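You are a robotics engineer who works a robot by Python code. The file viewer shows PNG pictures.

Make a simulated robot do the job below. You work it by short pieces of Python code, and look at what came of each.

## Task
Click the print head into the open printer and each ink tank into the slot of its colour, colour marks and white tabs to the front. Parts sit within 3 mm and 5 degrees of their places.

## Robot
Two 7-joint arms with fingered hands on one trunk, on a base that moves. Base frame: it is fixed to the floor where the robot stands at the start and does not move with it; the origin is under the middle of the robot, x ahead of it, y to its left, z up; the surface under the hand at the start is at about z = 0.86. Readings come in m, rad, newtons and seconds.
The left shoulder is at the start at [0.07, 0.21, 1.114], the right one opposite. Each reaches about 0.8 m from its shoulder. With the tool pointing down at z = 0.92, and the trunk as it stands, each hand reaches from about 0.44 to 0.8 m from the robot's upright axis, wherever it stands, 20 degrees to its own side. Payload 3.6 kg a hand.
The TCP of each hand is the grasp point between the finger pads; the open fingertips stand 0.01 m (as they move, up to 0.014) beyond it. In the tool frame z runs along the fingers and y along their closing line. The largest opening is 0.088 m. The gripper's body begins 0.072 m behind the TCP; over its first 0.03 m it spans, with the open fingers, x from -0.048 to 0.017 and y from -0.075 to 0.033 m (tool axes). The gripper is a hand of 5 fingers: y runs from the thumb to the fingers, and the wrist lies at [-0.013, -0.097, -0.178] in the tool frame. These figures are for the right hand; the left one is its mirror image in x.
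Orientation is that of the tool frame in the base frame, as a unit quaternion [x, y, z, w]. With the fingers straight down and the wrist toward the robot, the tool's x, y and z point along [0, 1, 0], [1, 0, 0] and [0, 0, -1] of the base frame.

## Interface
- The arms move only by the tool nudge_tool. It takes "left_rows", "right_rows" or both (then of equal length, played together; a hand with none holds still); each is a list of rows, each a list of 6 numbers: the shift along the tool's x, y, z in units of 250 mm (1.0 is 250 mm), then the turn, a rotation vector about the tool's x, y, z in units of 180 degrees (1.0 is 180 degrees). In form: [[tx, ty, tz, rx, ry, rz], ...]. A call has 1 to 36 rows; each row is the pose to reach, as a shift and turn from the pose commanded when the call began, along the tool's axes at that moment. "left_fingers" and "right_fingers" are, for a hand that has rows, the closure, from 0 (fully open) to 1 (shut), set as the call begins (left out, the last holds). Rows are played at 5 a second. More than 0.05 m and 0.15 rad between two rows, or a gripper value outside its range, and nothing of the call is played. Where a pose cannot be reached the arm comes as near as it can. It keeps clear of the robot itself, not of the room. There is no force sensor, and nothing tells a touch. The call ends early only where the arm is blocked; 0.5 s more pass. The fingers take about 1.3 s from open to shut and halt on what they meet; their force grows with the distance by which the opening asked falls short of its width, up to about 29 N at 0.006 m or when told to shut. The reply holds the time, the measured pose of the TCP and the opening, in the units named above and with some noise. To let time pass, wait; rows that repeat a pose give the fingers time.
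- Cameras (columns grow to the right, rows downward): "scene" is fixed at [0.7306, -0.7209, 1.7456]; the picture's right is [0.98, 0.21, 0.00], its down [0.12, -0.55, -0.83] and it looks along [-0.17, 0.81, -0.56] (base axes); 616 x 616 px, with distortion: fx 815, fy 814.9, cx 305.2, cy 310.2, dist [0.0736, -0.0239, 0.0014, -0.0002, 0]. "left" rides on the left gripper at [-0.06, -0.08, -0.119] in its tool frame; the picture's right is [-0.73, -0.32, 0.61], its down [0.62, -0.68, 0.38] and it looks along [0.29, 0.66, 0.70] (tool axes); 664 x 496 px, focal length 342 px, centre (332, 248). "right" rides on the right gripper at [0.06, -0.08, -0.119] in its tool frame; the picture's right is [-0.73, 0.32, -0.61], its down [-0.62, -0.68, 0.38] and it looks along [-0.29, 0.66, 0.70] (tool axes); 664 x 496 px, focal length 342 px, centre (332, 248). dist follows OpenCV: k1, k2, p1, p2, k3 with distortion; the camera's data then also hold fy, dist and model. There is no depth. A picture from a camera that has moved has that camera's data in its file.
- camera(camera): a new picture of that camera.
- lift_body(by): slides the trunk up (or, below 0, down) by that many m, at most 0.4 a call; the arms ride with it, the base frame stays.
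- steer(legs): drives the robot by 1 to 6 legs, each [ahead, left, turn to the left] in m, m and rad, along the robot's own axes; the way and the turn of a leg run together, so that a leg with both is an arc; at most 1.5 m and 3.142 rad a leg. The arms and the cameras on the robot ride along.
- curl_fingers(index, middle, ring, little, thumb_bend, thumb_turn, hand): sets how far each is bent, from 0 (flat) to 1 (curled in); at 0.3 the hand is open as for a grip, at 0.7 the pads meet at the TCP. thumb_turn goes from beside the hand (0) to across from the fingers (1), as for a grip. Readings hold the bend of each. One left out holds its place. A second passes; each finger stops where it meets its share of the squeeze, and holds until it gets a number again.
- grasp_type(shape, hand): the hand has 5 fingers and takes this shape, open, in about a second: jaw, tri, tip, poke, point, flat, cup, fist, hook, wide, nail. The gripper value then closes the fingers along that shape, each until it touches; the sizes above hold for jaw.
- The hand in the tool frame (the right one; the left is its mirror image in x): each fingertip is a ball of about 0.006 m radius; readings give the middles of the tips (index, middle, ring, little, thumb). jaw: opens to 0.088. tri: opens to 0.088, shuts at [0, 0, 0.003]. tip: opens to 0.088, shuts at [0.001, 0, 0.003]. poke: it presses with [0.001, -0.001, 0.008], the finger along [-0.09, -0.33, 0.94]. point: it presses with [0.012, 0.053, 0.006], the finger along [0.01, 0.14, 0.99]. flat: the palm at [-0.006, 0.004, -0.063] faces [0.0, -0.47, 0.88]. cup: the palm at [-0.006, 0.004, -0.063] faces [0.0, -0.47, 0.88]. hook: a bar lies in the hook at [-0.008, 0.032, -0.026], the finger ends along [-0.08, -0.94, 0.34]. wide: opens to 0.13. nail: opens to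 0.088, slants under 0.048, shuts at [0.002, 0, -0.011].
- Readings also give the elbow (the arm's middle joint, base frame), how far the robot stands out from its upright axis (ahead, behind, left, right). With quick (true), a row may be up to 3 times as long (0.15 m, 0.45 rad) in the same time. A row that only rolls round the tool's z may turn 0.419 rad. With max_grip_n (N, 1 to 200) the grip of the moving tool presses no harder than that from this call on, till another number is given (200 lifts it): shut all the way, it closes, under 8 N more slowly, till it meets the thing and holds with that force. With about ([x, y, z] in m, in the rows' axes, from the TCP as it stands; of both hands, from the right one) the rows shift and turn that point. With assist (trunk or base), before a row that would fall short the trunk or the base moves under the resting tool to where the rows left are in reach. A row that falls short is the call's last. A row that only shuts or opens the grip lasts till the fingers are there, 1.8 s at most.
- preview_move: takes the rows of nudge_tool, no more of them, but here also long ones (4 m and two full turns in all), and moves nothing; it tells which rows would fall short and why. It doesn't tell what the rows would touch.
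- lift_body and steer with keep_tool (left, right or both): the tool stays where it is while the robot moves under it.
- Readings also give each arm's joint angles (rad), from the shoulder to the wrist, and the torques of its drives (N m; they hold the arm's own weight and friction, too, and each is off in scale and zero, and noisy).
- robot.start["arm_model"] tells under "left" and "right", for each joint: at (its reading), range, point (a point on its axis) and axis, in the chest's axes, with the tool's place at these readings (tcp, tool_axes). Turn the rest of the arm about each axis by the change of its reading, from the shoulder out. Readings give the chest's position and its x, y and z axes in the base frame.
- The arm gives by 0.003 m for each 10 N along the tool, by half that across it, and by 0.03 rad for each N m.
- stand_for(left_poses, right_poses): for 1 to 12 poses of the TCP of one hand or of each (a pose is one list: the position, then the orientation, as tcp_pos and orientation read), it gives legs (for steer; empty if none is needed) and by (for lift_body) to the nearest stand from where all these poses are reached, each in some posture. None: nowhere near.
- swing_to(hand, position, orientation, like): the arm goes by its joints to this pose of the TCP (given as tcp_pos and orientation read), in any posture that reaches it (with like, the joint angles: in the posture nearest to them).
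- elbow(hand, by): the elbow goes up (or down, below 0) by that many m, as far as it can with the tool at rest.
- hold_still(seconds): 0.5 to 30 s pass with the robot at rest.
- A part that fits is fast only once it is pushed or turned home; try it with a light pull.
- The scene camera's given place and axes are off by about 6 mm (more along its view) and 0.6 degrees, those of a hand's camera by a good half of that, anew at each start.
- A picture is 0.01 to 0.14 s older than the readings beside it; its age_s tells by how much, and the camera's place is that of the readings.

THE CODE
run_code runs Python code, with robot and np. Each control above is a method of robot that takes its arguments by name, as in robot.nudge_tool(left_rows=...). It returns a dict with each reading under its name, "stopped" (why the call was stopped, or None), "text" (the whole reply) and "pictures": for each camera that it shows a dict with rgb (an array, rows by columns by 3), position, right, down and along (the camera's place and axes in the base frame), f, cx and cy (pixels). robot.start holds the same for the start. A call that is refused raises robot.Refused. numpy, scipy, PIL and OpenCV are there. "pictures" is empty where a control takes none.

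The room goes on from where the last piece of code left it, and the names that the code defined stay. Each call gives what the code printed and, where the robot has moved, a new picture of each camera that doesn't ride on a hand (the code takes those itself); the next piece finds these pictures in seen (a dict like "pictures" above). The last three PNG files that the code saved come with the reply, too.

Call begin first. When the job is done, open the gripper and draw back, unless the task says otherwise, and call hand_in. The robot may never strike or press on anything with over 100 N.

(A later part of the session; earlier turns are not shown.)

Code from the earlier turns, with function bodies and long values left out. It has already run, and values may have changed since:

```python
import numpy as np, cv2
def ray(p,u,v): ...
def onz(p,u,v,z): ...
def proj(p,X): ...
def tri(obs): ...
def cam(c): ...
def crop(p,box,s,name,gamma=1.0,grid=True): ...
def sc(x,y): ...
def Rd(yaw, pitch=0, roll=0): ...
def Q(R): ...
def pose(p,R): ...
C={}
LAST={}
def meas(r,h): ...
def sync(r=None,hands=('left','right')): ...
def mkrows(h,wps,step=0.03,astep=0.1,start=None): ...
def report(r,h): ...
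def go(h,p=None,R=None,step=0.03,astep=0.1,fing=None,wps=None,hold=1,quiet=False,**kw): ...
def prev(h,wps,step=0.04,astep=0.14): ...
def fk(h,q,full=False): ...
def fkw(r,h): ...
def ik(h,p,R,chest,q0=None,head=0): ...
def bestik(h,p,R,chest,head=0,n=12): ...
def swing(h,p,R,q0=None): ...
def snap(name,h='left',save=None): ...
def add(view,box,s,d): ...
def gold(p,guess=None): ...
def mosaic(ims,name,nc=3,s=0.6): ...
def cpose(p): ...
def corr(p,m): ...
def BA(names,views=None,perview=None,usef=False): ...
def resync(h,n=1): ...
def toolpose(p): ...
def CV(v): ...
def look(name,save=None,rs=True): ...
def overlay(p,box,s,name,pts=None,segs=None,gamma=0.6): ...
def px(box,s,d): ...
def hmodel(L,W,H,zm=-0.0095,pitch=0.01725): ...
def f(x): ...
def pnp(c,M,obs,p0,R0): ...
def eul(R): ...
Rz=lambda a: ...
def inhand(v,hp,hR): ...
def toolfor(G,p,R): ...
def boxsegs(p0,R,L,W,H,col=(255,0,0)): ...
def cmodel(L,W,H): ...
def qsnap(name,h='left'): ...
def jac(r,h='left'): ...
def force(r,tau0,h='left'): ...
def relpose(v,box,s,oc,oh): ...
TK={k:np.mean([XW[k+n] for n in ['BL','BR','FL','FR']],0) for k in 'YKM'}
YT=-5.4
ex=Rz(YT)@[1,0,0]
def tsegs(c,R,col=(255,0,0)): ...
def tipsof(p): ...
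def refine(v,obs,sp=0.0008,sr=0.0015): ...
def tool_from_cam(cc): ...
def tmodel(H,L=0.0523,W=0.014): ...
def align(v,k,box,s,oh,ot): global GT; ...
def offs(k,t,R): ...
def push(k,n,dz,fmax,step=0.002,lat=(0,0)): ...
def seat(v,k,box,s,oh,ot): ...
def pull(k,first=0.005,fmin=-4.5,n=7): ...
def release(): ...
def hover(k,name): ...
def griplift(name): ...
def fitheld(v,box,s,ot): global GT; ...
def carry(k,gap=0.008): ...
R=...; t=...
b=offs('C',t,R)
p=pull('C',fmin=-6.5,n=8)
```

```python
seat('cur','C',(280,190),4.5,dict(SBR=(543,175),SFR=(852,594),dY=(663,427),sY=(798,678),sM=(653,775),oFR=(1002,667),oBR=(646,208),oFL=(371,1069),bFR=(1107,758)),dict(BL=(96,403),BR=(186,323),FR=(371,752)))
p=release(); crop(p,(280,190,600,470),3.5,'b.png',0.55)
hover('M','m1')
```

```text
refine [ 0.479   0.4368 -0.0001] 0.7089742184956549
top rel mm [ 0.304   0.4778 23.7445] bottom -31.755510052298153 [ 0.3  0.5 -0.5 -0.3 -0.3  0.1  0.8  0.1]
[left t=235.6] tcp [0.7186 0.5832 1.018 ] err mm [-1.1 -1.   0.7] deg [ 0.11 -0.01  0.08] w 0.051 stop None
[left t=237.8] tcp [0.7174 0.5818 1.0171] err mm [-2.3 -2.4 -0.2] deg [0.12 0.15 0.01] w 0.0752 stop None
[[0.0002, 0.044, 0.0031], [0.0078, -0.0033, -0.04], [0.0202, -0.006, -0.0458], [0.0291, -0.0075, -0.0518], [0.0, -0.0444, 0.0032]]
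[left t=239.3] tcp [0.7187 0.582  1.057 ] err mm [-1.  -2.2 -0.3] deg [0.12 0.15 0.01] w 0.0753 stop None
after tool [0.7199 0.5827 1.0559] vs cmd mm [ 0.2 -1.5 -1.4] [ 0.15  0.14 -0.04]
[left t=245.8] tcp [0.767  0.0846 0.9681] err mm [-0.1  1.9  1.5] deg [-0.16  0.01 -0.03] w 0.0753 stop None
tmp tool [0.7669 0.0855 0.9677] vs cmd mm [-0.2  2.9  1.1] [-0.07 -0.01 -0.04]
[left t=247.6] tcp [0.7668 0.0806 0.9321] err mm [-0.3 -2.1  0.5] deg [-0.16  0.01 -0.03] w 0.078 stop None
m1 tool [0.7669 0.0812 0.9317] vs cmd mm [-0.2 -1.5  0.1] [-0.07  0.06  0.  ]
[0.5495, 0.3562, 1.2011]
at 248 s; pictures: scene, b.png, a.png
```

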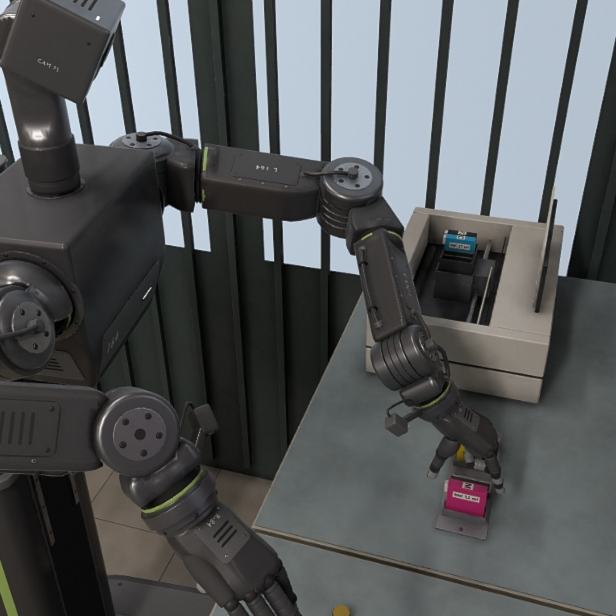

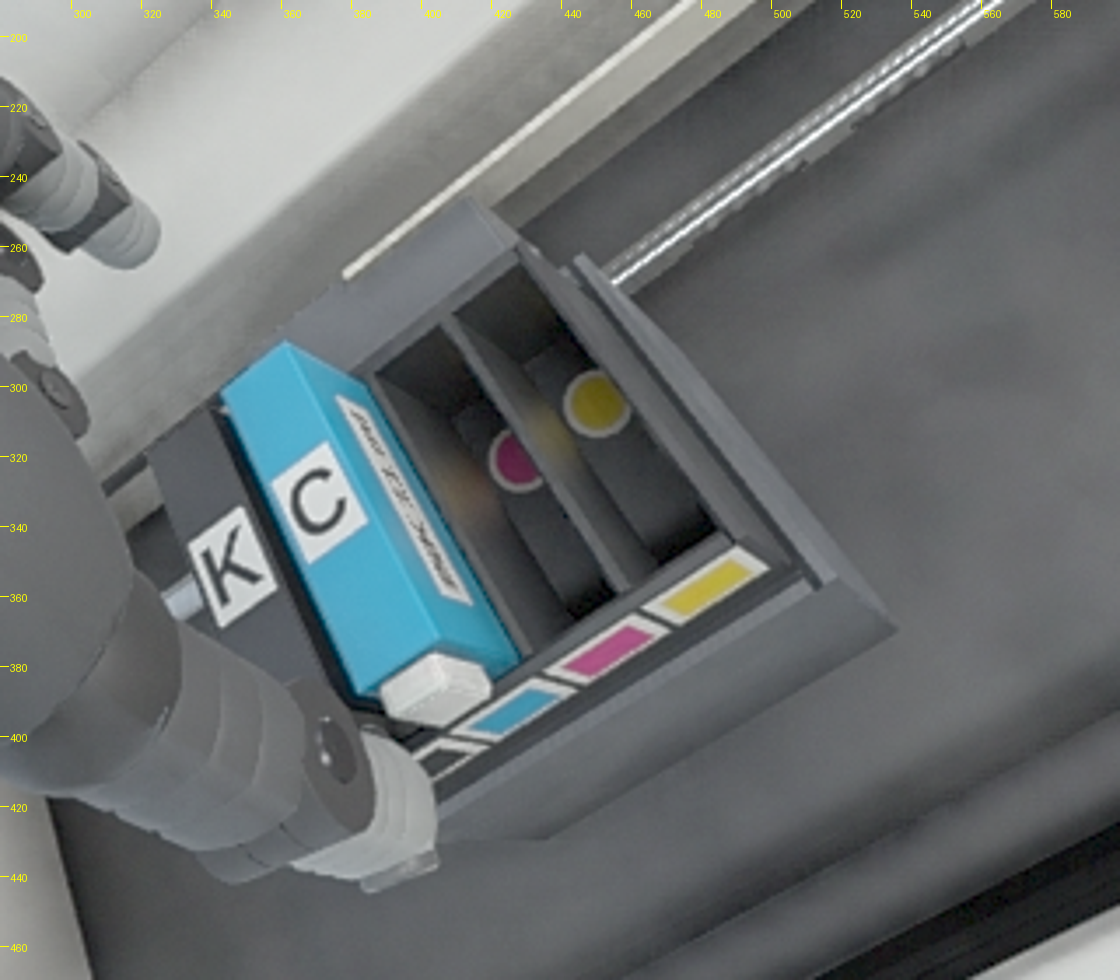

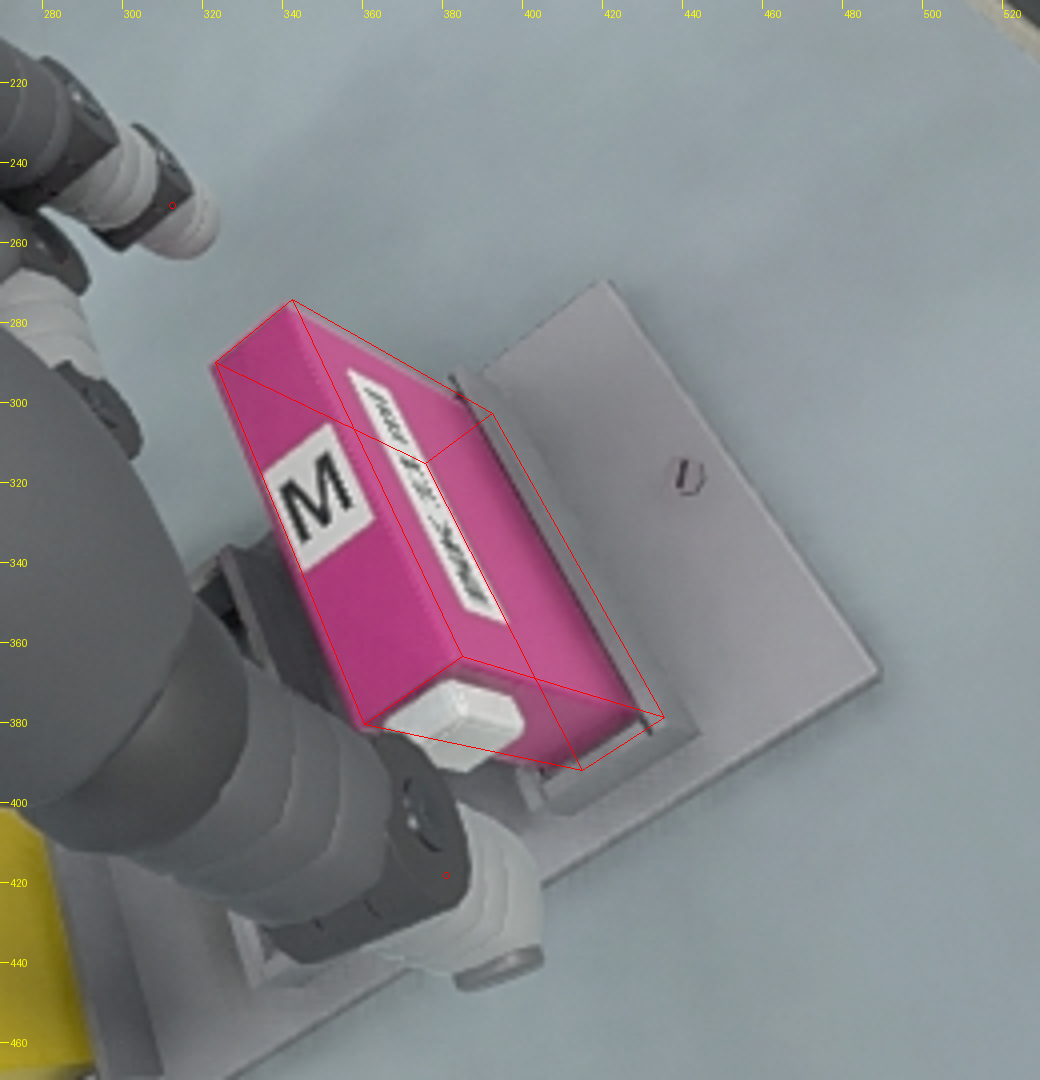

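```python
cc=refine('m1',px((270,200),4,dict(MBL=(209,367),MBR=(289,303),MFL=(358,732),MFR=(456,663))))
t,R=tool_from_cam(cc); print(t,R.T@(TK['M']-t)); C['left']=(t,R)
r=go('left',TK['M']-0.002*ex+[0,0,-0.0048],Rd(YT),step=0.005); 
r=go('left',fing=0.24,hold=2); p=look('m2',rs=False)
overlay(CV('m2'),(270,200,530,470),4,'a.png',tipsof(p),None,0.7); print(tipsof(p))
```

```text
refine [ 0.6789 -0.5267  0.07  ] 0.5501871653014518
[0.7671 0.0807 0.9313] [0.002  0.0018 0.0147]
[left t=249.3] tcp [0.7666 0.0835 0.9124] err mm [-0.5  0.8  0.6] deg [-0.08  0.08 -0.03] w 0.078 stop None
[left t=250.6] tcp [0.7666 0.0834 0.9126] err mm [-0.5  0.7  0.8] deg [-0.16  0.01 -0.03] w 0.0679 stop None
m2 tool [0.7668 0.0826 0.9123] vs cmd mm [-0.3 -0.1  0.5] [-0.07  0.05 -0.04]
[array([0.8062, 0.0786, 0.9095]), array([0.7271, 0.086 , 0.9097])]
at 251 s; pictures: scene, a.png
```

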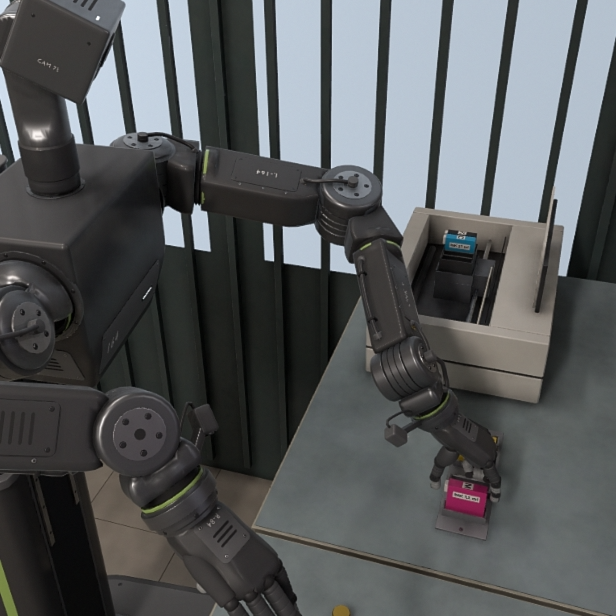

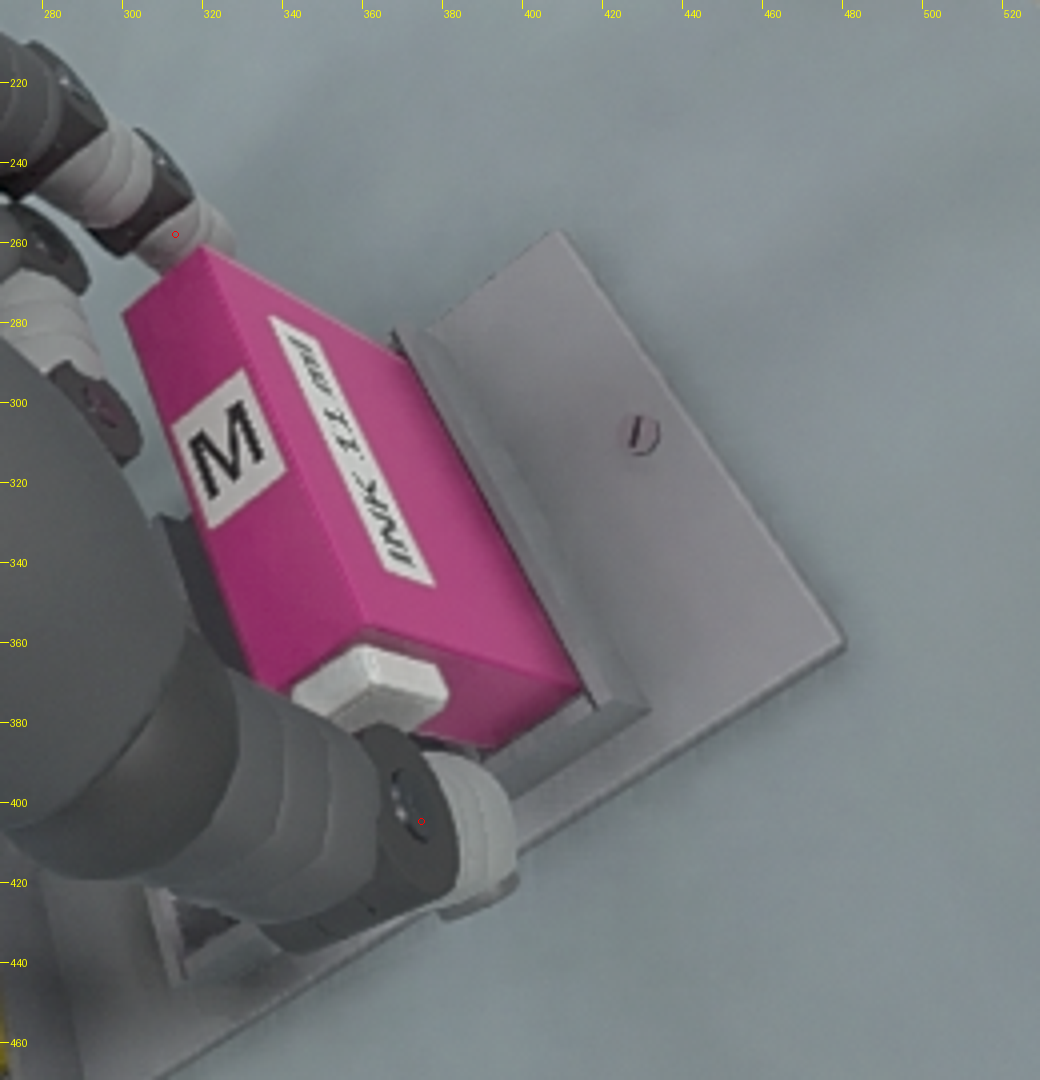

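```python
griplift('m3')
```

```text
[0.0, 0.0315, 0.0045] [0.0, -0.0341, 0.0032]
[left t=255.1] tcp [0.7667 0.0834 0.9125] err mm [-0.4  0.7  0.7] deg [-0.16  0.01 -0.03] w 0.0501 stop None
[-0.0005, 0.0303, 0.0029] [0.0003, -0.0328, 0.0033]
[left t=256.4] tcp [0.7661 0.083  0.9284] err mm [-1.   0.3  0.6] deg [-0.08  0.08 -0.03] w 0.0501 stop None
[-0.3647 -0.0943  0.2262]
[left t=257.9] tcp [0.7657 0.0826 0.9889] err mm [-1.4 -0.1  1.1] deg [-0.08  0.08 -0.03] w 0.0501 stop None
[ 0.1444 -0.6145 -1.3744] [-0.0005, 0.0303, 0.0029] [0.0003, -0.0328, 0.0033]
m3 tool [0.7665 0.0835 0.9898] vs cmd mm [-0.6  0.8  2.1] [-0.09  0.02 -0.12]
at 258 s; pictures: scene, a.png
```

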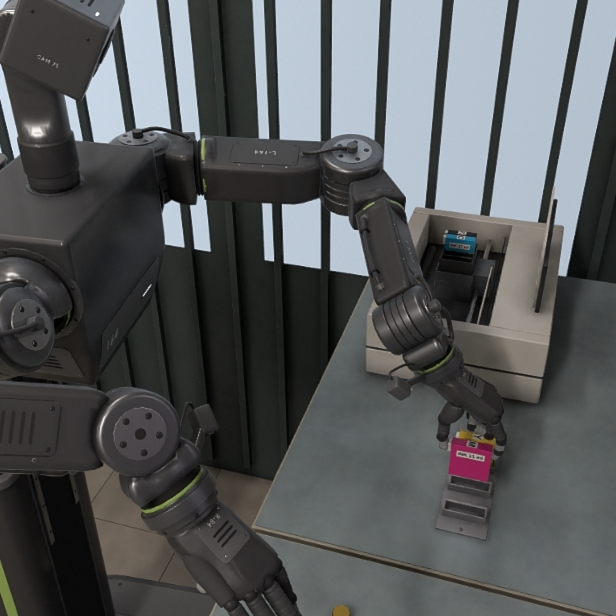

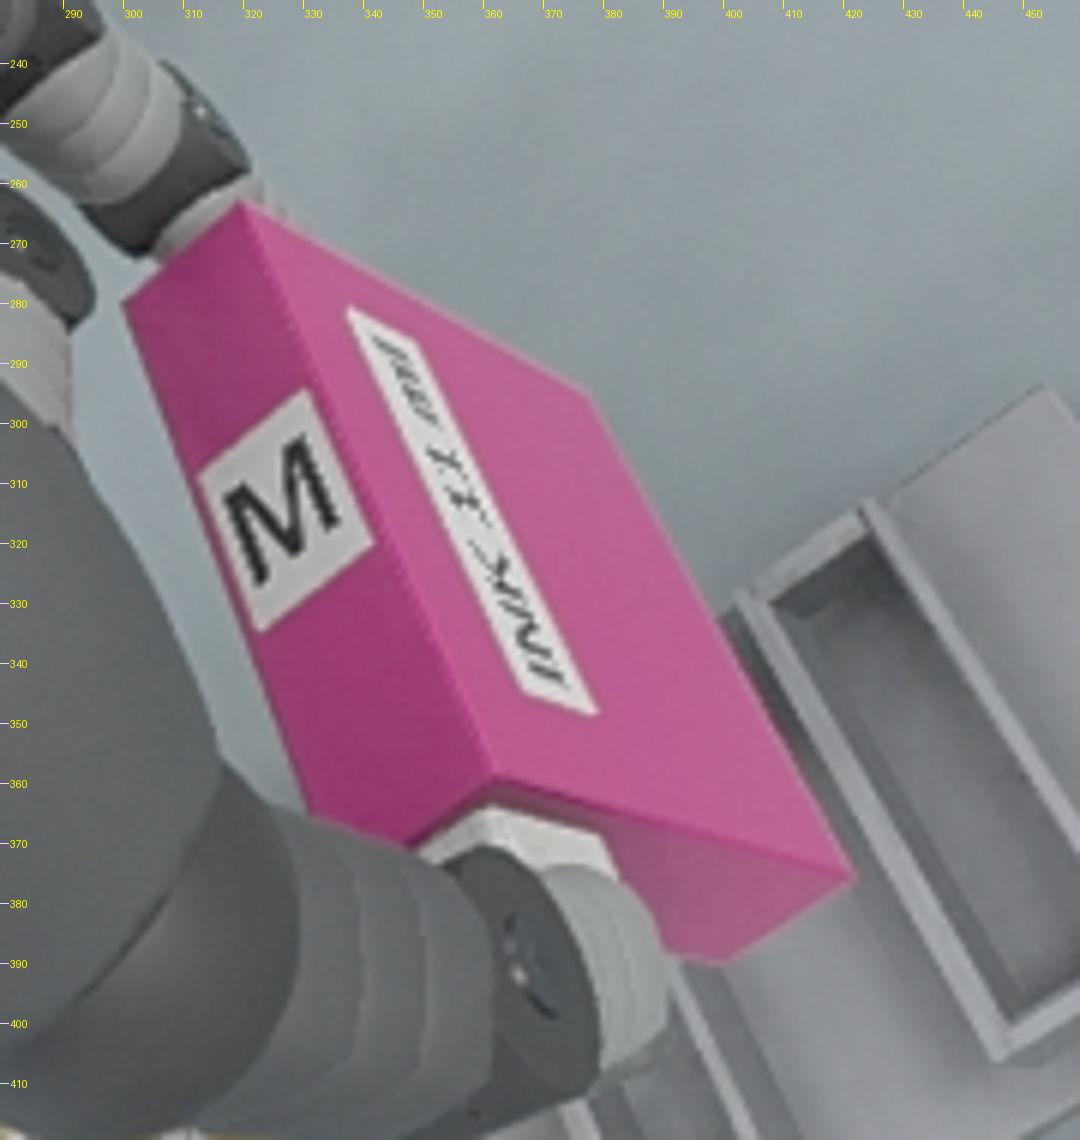

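```python
fitheld('m3',(280,230),6,dict(BL=(120,303),BR=(244,199),FR=(497,774),BRb=(589,393),FRb=(858,876),FLb=(724,966)))
r=carry('M'); p=look('m4',rs=False); crop(p,(280,230,540,460),4.5,'a.png',0.55)
```

```text
res [ 0.1 -0.  -0.3 -0.1  0.1  0.   0.1  0.2 -0.2  0.3  0.2 -0.3]
[ 1.1562  0.8759 -5.2553] [-5.3  -0.5   0.09]
[left t=265.3] tcp [0.7141 0.5621 1.0907] err mm [-2.6 -2.2  1.1] deg [ 0.39 -0.3   0.19] w 0.0499 stop None
tmp tool [0.714  0.5625 1.0901] vs cmd mm [-2.7 -1.9  0.5] [ 0.33 -0.36  0.17]
[left t=266.7] tcp [0.7171 0.5646 1.0783] err mm [ 0.4  0.3 -1.3] deg [-0.4   0.06  0.19] w 0.0502 stop None
tmp tool [0.7171 0.5647 1.0785] vs cmd mm [ 0.4  0.4 -1.1] [-0.32  0.04  0.15]
[left t=268.5] tcp [0.7161 0.5641 1.059 ] err mm [-0.6 -0.2  1.4] deg [0.25 0.19 0.26] w 0.0502 stop None
[-0.0005, 0.0303, 0.0029] [0.0003, -0.0328, 0.0033] [1.756, 1.395, -1.796, 1.58, 1.538, -0.895, 0.11]
m4 tool [0.7159 0.5648 1.0587] vs cmd mm [-0.9  0.5  1.1] [0.29 0.18 0.3 ]
at 269 s; pictures: scene, a.png
```

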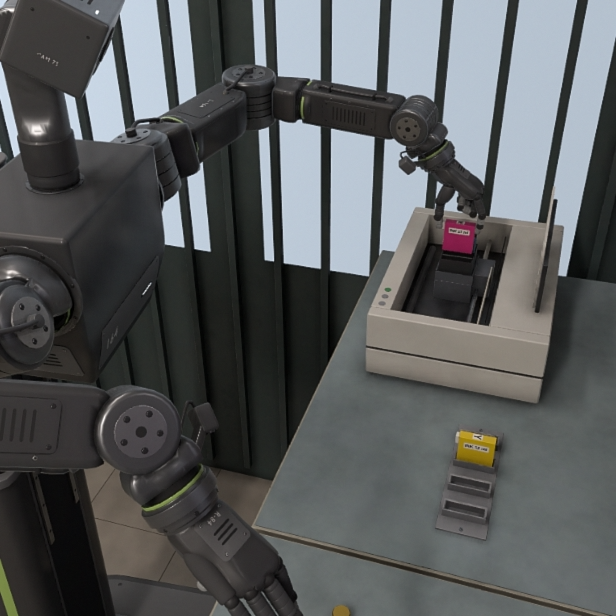

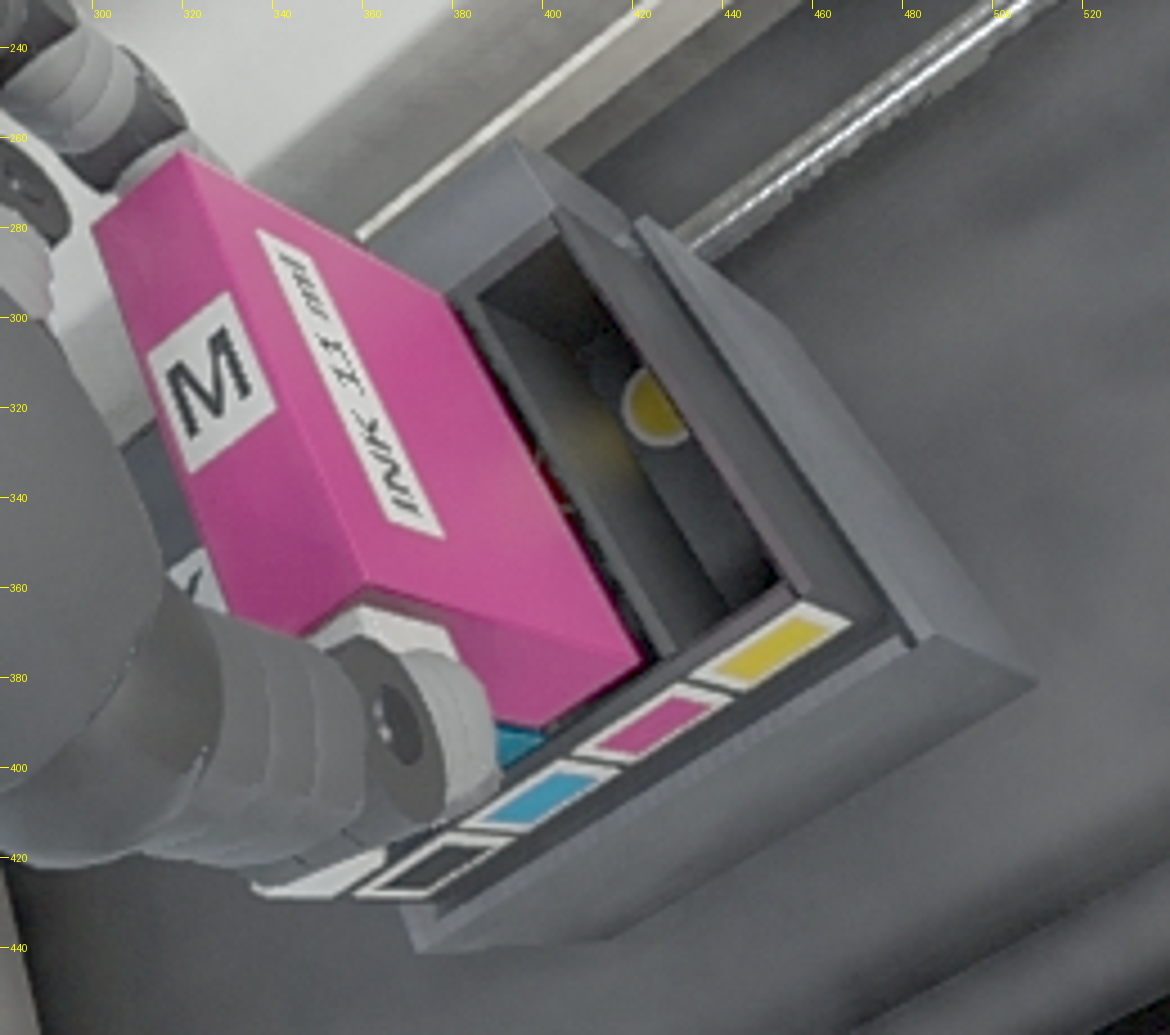

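```python
t,R=align('m4','M',(280,230),4.5,dict(SBR=(559,208),SFR=(809,588),dY=(663,406),sY=(772,646),sM=(652,722),sC=(541,796),sK=(433,865),oFL=(418,953),oBR=(645,214),oFR=(935,634),bFR=(1040,681)),
  dict(BL=(91,227),BR=(183,149),FR=(369,582),BRb=(443,294),FRb=(644,660),FLb=(543,727)))
print(t-C['left'][0])
b=offs('M',t,R)
r=go('left',C['left'][0]-Rz(YT)@[b[0],b[1],b[2]-0.002],step=0.003,hold=2); p=qsnap('m5'); crop(p,(280,230,540,460),4.5,'a.png',0.55)
```

```text
refine [ 1.1294 -0.4324 -0.4547] 0.8150335989736277
res [-0.1 -0.1 -0.3 -0.1  0.2  0.1  0.3  0.4 -0.3  0.2  0.1 -0.4]
top rel mm [-1.6257 -2.0079 64.338 ] bottom rel mm [-2.0171 -1.8892  8.8395] ang [-0.07  0.4   0.12] inhand [ 0.7751  0.538  -5.1049]
[-0.0013 -0.0005  0.001 ]
[left t=270.4] tcp [0.7191 0.5654 1.0513] err mm [ 0.2 -0.6  0.6] deg [0.25 0.19 0.26] w 0.0496 stop None
at 270 s; pictures: scene, a.png
```

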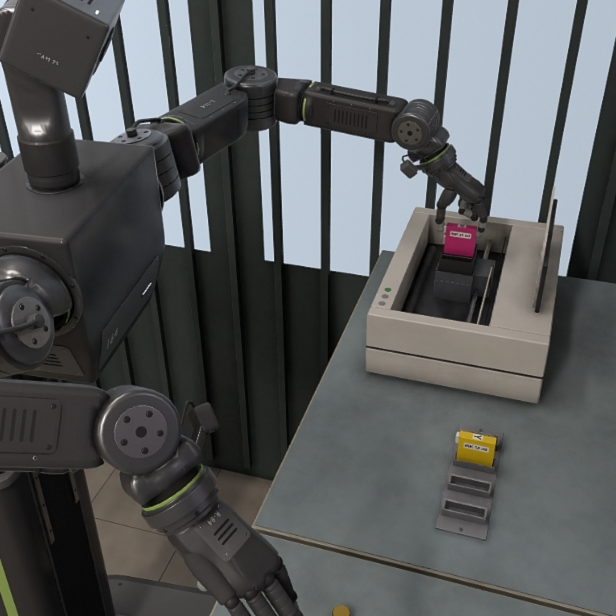

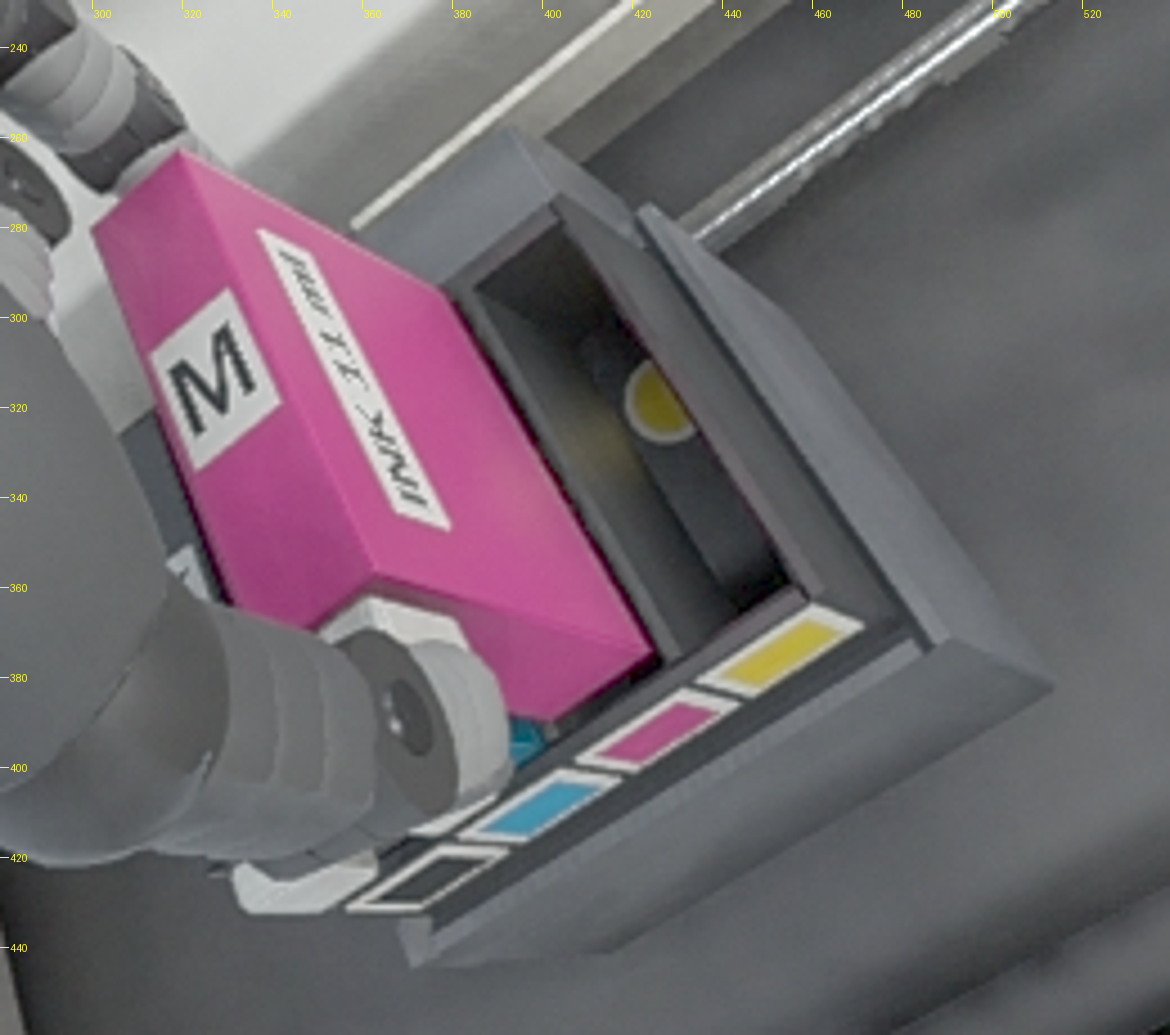

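```python
t,R=align('m5','M',(280,230),4.5,dict(SBR=(560,196),SFR=(820,590),dY=(667,402),sY=(782,650),sM=(659,730),sC=(542,805),sK=(428,877),oFL=(412,968),oBR=(651,202),oFR=(950,638),bFR=(1056,687)),
  dict(BL=(91,229),BR=(182,149),FR=(379,573),BRb=(444,289),FRb=(654,651),FLb=(553,721)))
```

```text
refine [ 0.2709  0.2275 -1.1616] 1.181574570025134
res [-0.  -0.2 -0.3 -0.3  0.1  0.3  0.3  0.8 -0.4  0.   0.3 -0.5]
top rel mm [ 1.1461 -0.011  57.5049] bottom rel mm [ 0.9054 -0.3571  2.0065] ang [ 1.23  0.26 -0.35] inhand [ 0.2388  0.5066 -5.0606]
at 270 s; pictures: none, as the robot has not moved
```

```python
b=offs('M',t,R)
r=go('left',C['left'][0]-Rz(YT)@[b[0],b[1]*.5,0.0],Rz(-0.9)@C['left'][1],step=0.003,hold=2); p=qsnap('m6'); crop(p,(280,230,540,460),4.5,'a.png',0.55)
```

```text
[left t=271.1] tcp [0.7193 0.5648 1.0513] err mm [ 1.3 -1.5  0.6] deg [0.33 0.27 0.03] w 0.0495 stop None
at 271 s; pictures: scene, a.png
```

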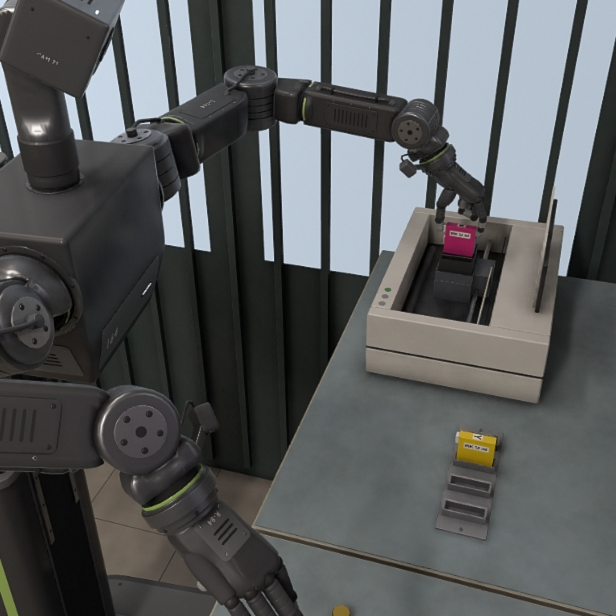

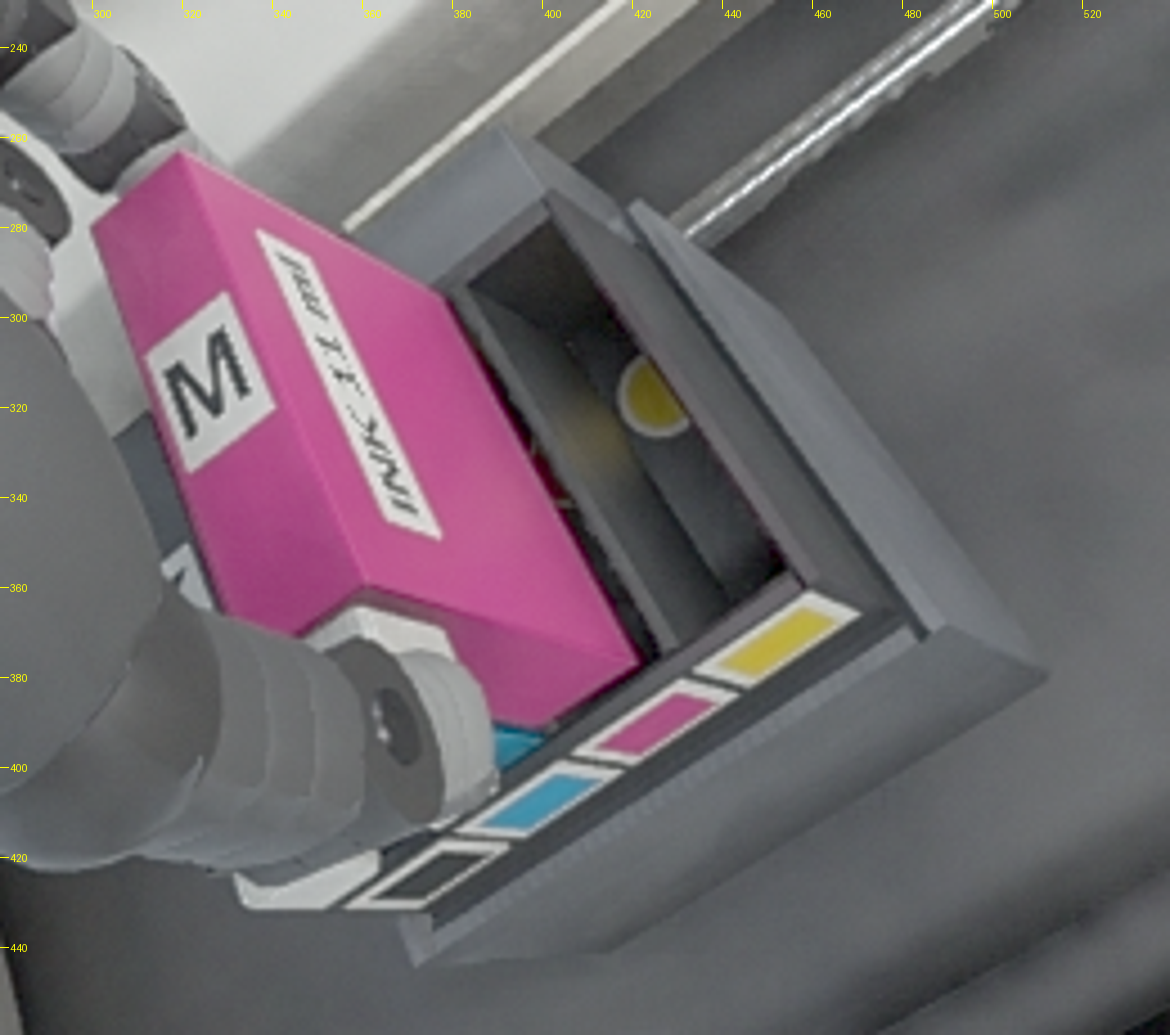

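```python
t,R=align('m6','M',(280,230),4.5,dict(SBR=(551,190),SFR=(815,578),dY=(659,396),sY=(777,639),sM=(656,721),sC=(539,799),sK=(427,874),oFL=(414,967),oBR=(640,197),oFR=(943,625),bFR=(1049,676)),
  dict(BL=(90,227),BR=(182,149),FR=(367,583),BRb=(443,294),FRb=(642,661),FLb=(541,728)))
b=offs('M',t,R)
tau0=np.array(LAST['r']['left_joint torques'])
if np.abs(b[:2]).max()<0.0014:
    r=go('left',C['left'][0]-Rz(YT)@[b[0],b[1]-0.0003,0.0005],Rz(0.4)@C['left'][1],hold=1)
    p=push('M',3,0.004,4); crop(p,(280,190,540,440),4.5,'a.png',0.55)
```

```text
refine [ 0.5336 -0.9896 -0.1535] 0.9510760574549408
res [-0.1 -0.2 -0.2 -0.1  0.1  0.1  0.2  0.5 -0.2  0.2  0.2 -0.5]
top rel mm [ 0.3335  0.4918 57.3329] bottom rel mm [-0.1192  0.4437  1.8348] ang [-1.24  0.47 -0.06] inhand [ 0.8858  0.5389 -5.2121]
[left t=271.6] tcp [0.7193 0.5648 1.0512] err mm [ 1.2 -1.3  1. ] deg [ 0.33  0.27 -0.37] w 0.0495 stop None
tool [0.7178 0.5659 1.0479] lag [-0.4 -0.2  1.7] bottom [ 0.   0.4 -1.7] F [-0.5 -0.5  1.6] 0.0495
tool [0.7183 0.5653 1.0425] lag [ 0.2 -0.8  0.2] bottom [ 0.6 -0.1 -7.1] F [-0.1 -0.7 -0. ] 0.0495
tool [0.717  0.5648 1.0385] lag [-1.1 -1.3  0.2] bottom [ -0.6  -0.8 -11.1] F [-0.2 -0.4  0.2] 0.0495
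at 274 s; pictures: scene, a.png
```

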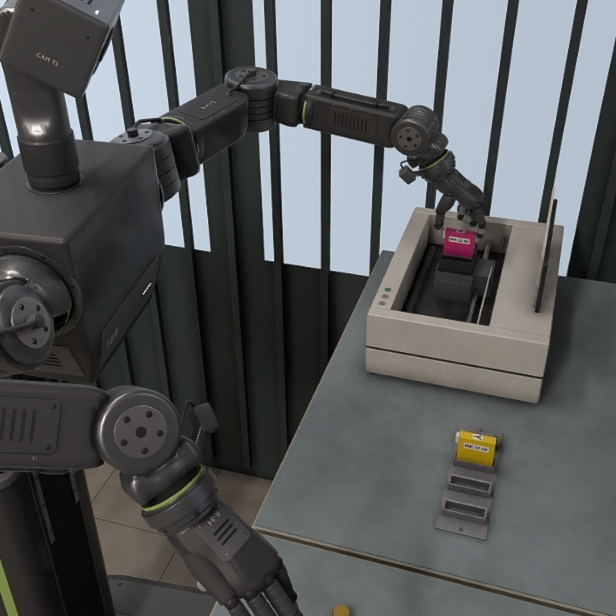

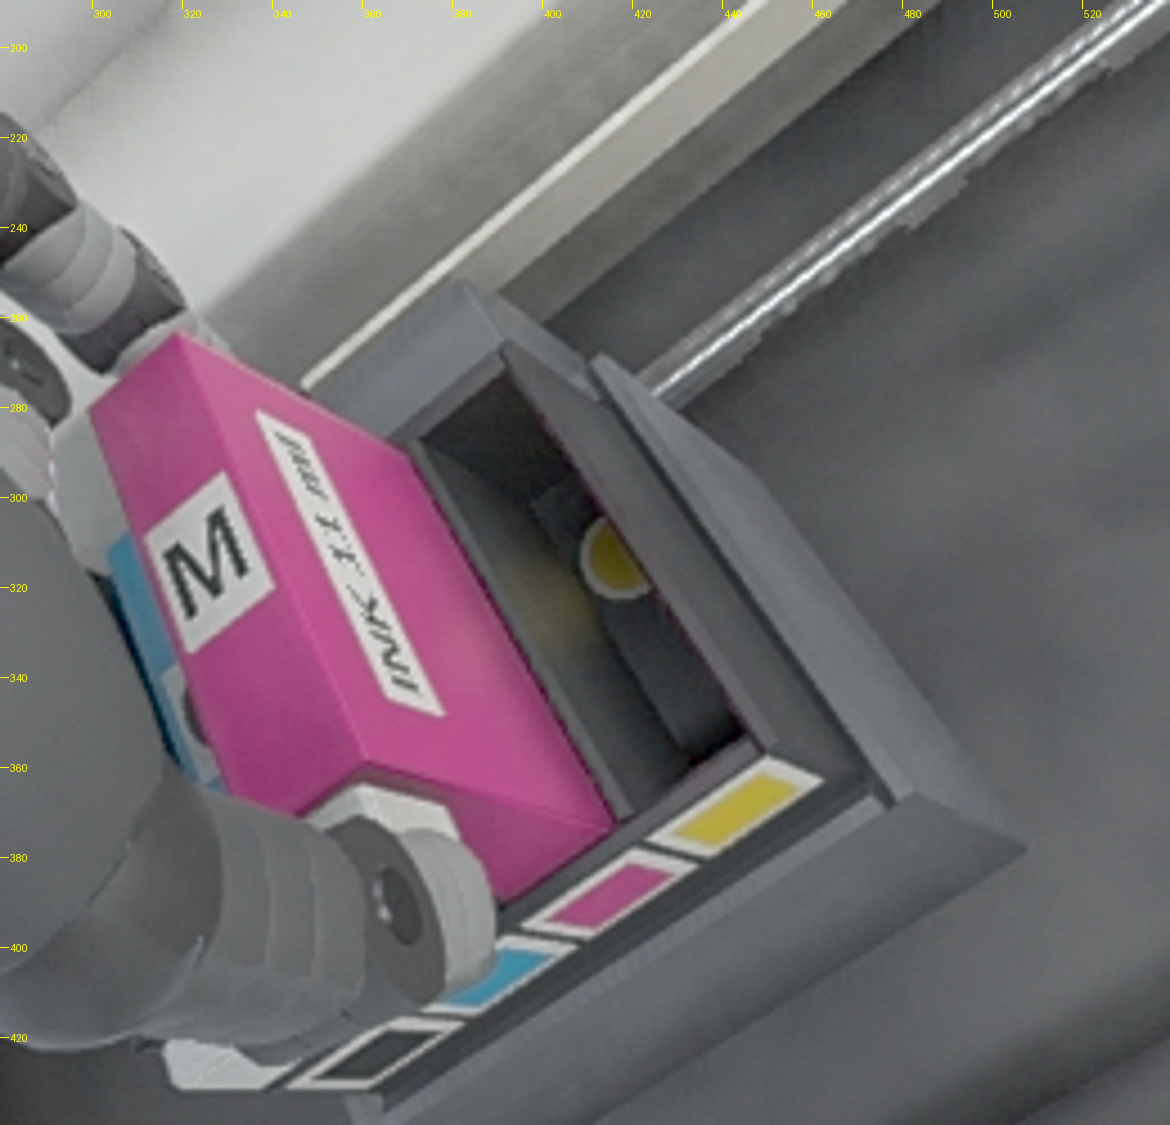

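```python
p=push('M',2,0.004,6)
p=push('M',11,0.0025,14.5,step=0.0015); crop(p,(280,190,540,440),4.5,'a.png',0.55); print(LAST['r']['left_fingertips'])
```

```text
tool [0.718  0.5665 1.0369] lag [-0.1  0.4  2.6] bottom [  0.3   1.  -12.8] F [-0.6 -0.3  3.2] 0.0495
tool [0.7174 0.5667 1.0321] lag [-0.7  0.6  1.9] bottom [ -0.5   1.2 -17.5] F [-0.3 -0.4  2.8] 0.0495
tool [0.7166 0.5645 1.0306] lag [-1.5 -1.7  2.9] bottom [ -0.9  -1.1 -19. ] F [-0.3 -0.2  4.2] 0.0495
tool [0.7176 0.5653 1.0291] lag [-0.6 -0.8  3.9] bottom [  0.   -0.2 -20.5] F [ 0.  -0.2  5.8] 0.049
tool [0.7191 0.5659 1.0287] lag [ 1.  -0.2  6. ] bottom [  1.6   0.5 -20.9] F [-0.5 -0.   7.8] 0.0488
tool [0.718  0.5658 1.0238] lag [-0.1 -0.3  3.5] bottom [  0.4   0.3 -25.8] F [-1.4 -0.1  7. ] 0.0487
tool [0.719  0.5658 1.0214] lag [ 0.8 -0.3  3.6] bottom [  1.4   0.4 -28.2] F [-1.1 -0.3  7.5] 0.0487
tool [0.7186 0.5642 1.0185] lag [ 0.5 -1.9  3.3] bottom [  1.2  -1.1 -31.1] F [-1.2  0.6  7. ] 0.0487
tool [0.718  0.5648 1.0165] lag [-0.1 -1.3  3.8] bottom [  0.6  -0.6 -33.1] F [1.6 0.  6. ] 0.0487
tool [0.7175 0.5653 1.0161] lag [-0.7 -0.8  5.9] bottom [  0.1  -0.2 -33.5] F [-0.3  0.7 10.9] 0.0485
tool [0.7165 0.5654 1.0158] lag [-1.6 -0.7  8.1] bottom [ -0.7  -0.1 -33.8] F [ 1.7  0.7 13.6] 0.0485
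tool [0.7176 0.5645 1.0147] lag [-0.6 -1.6  9.4] bottom [  0.4  -1.  -34.9] F [-0.2  0.9 17.4] 0.0489
[[-0.0001, 0.0292, 0.0026], [0.0078, -0.0022, -0.0483], [0.0208, -0.0038, -0.0548], [0.0314, -0.0056, -0.0593], [0.0005, -0.0326, 0.0012]]
at 283 s; pictures: scene, a.png
```

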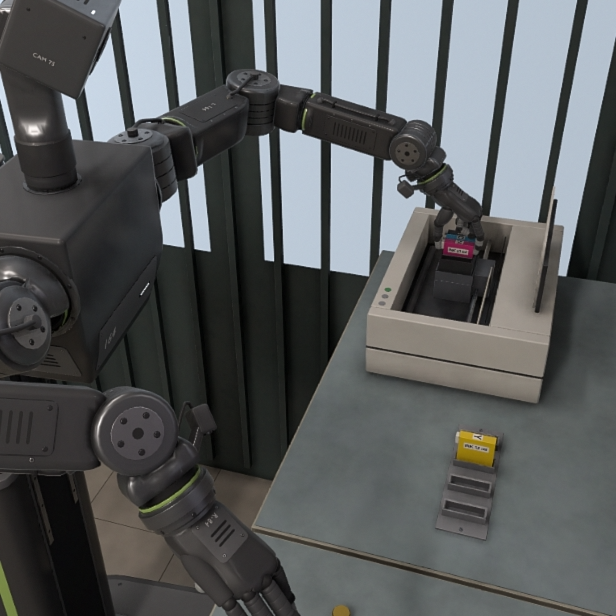

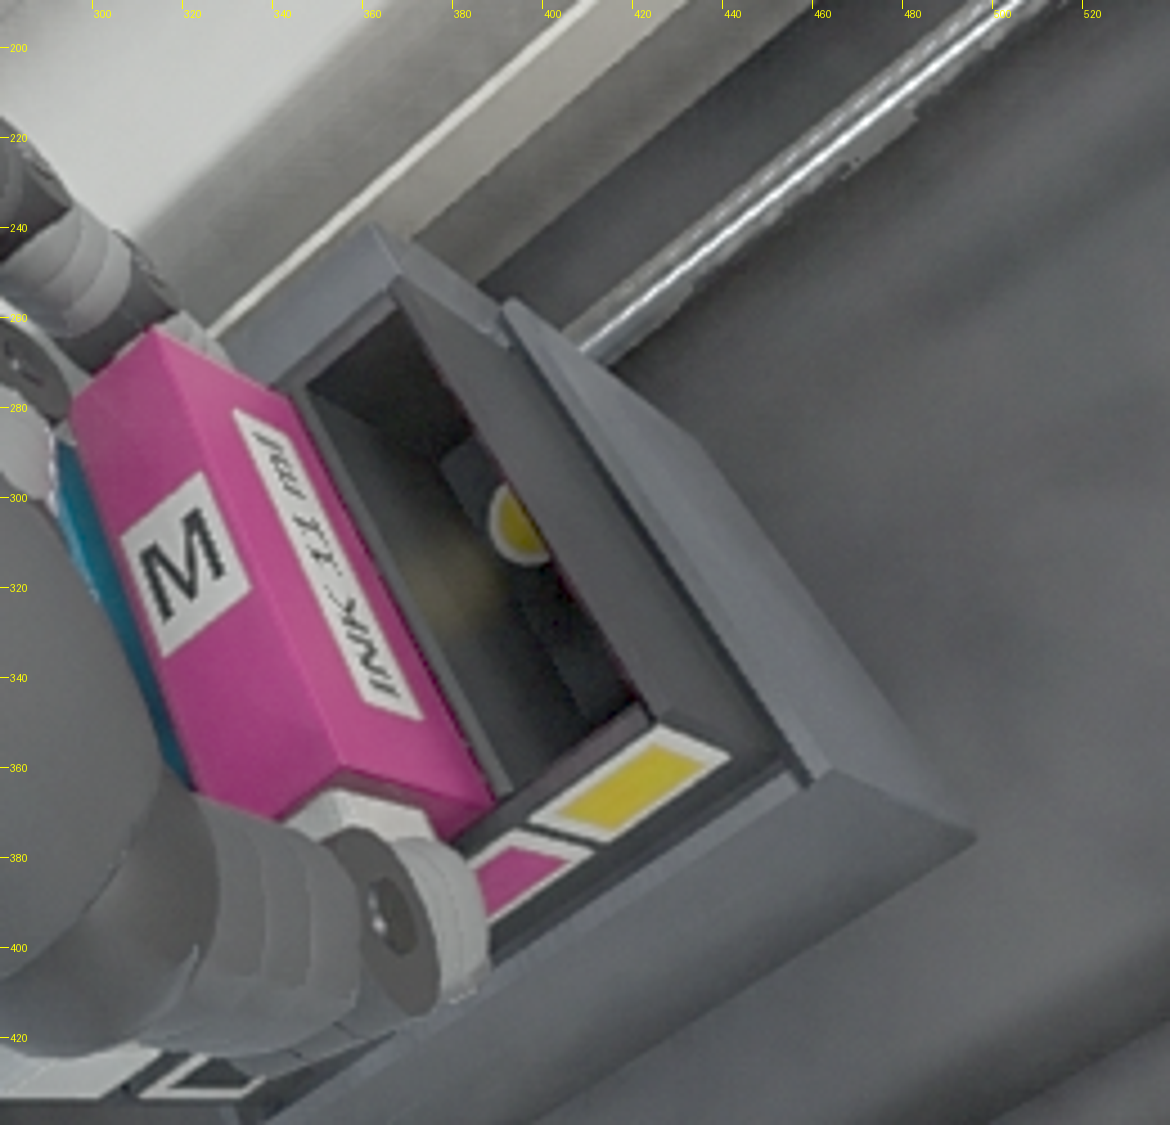

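```python
seat('cur','M',(280,190),4.5,dict(SBR=(400,275),SFR=(668,706),dY=(532,521),sY=(630,783),oFR=(835,769),oBR=(513,297),bFR=(978,836)),dict(BL=(69,402),BR=(157,324),FR=(342,766)))
p=pull('M',first=0.006,fmin=-6.5,n=8); crop(p,(280,190,540,440),4.5,'a.png',0.55)
```

```text
refine [-0.366   0.0836 -0.4624] 1.4072809509875697
top rel mm [ 0.0077 -0.4649 24.1487] bottom -31.35129029452185 [ 0.  -0.5 -1.2  1.1 -0.5  0.4  1.2 -1.1]
tool [0.7175 0.5653 1.0159] lag [-0.7 -0.8  3.2] F [ 3.4 -2.   1.3] 0.0484
tool [0.7174 0.5654 1.016 ] lag [-0.8 -0.7  1.8] F [ 4.2 -1.5  1.1] 0.0485
tool [0.7173 0.5656 1.0163] lag [-0.8 -0.5  0.5] F [ 4.7 -2.3 -0.9] 0.0485
tool [0.7163 0.5667 1.0174] lag [-1.8  0.5  0.2] F [ 3.5 -2.1 -3.4] 0.0502
tool [0.7161 0.5666 1.0177] lag [-2.1  0.5 -1. ] F [ 3.7 -1.9 -4.5] 0.0511
tool [0.7172 0.5668 1.0181] lag [-0.9  0.7 -2.1] F [ 2.8 -2.1 -8.9] 0.0513
at 287 s; pictures: scene, a.png
```

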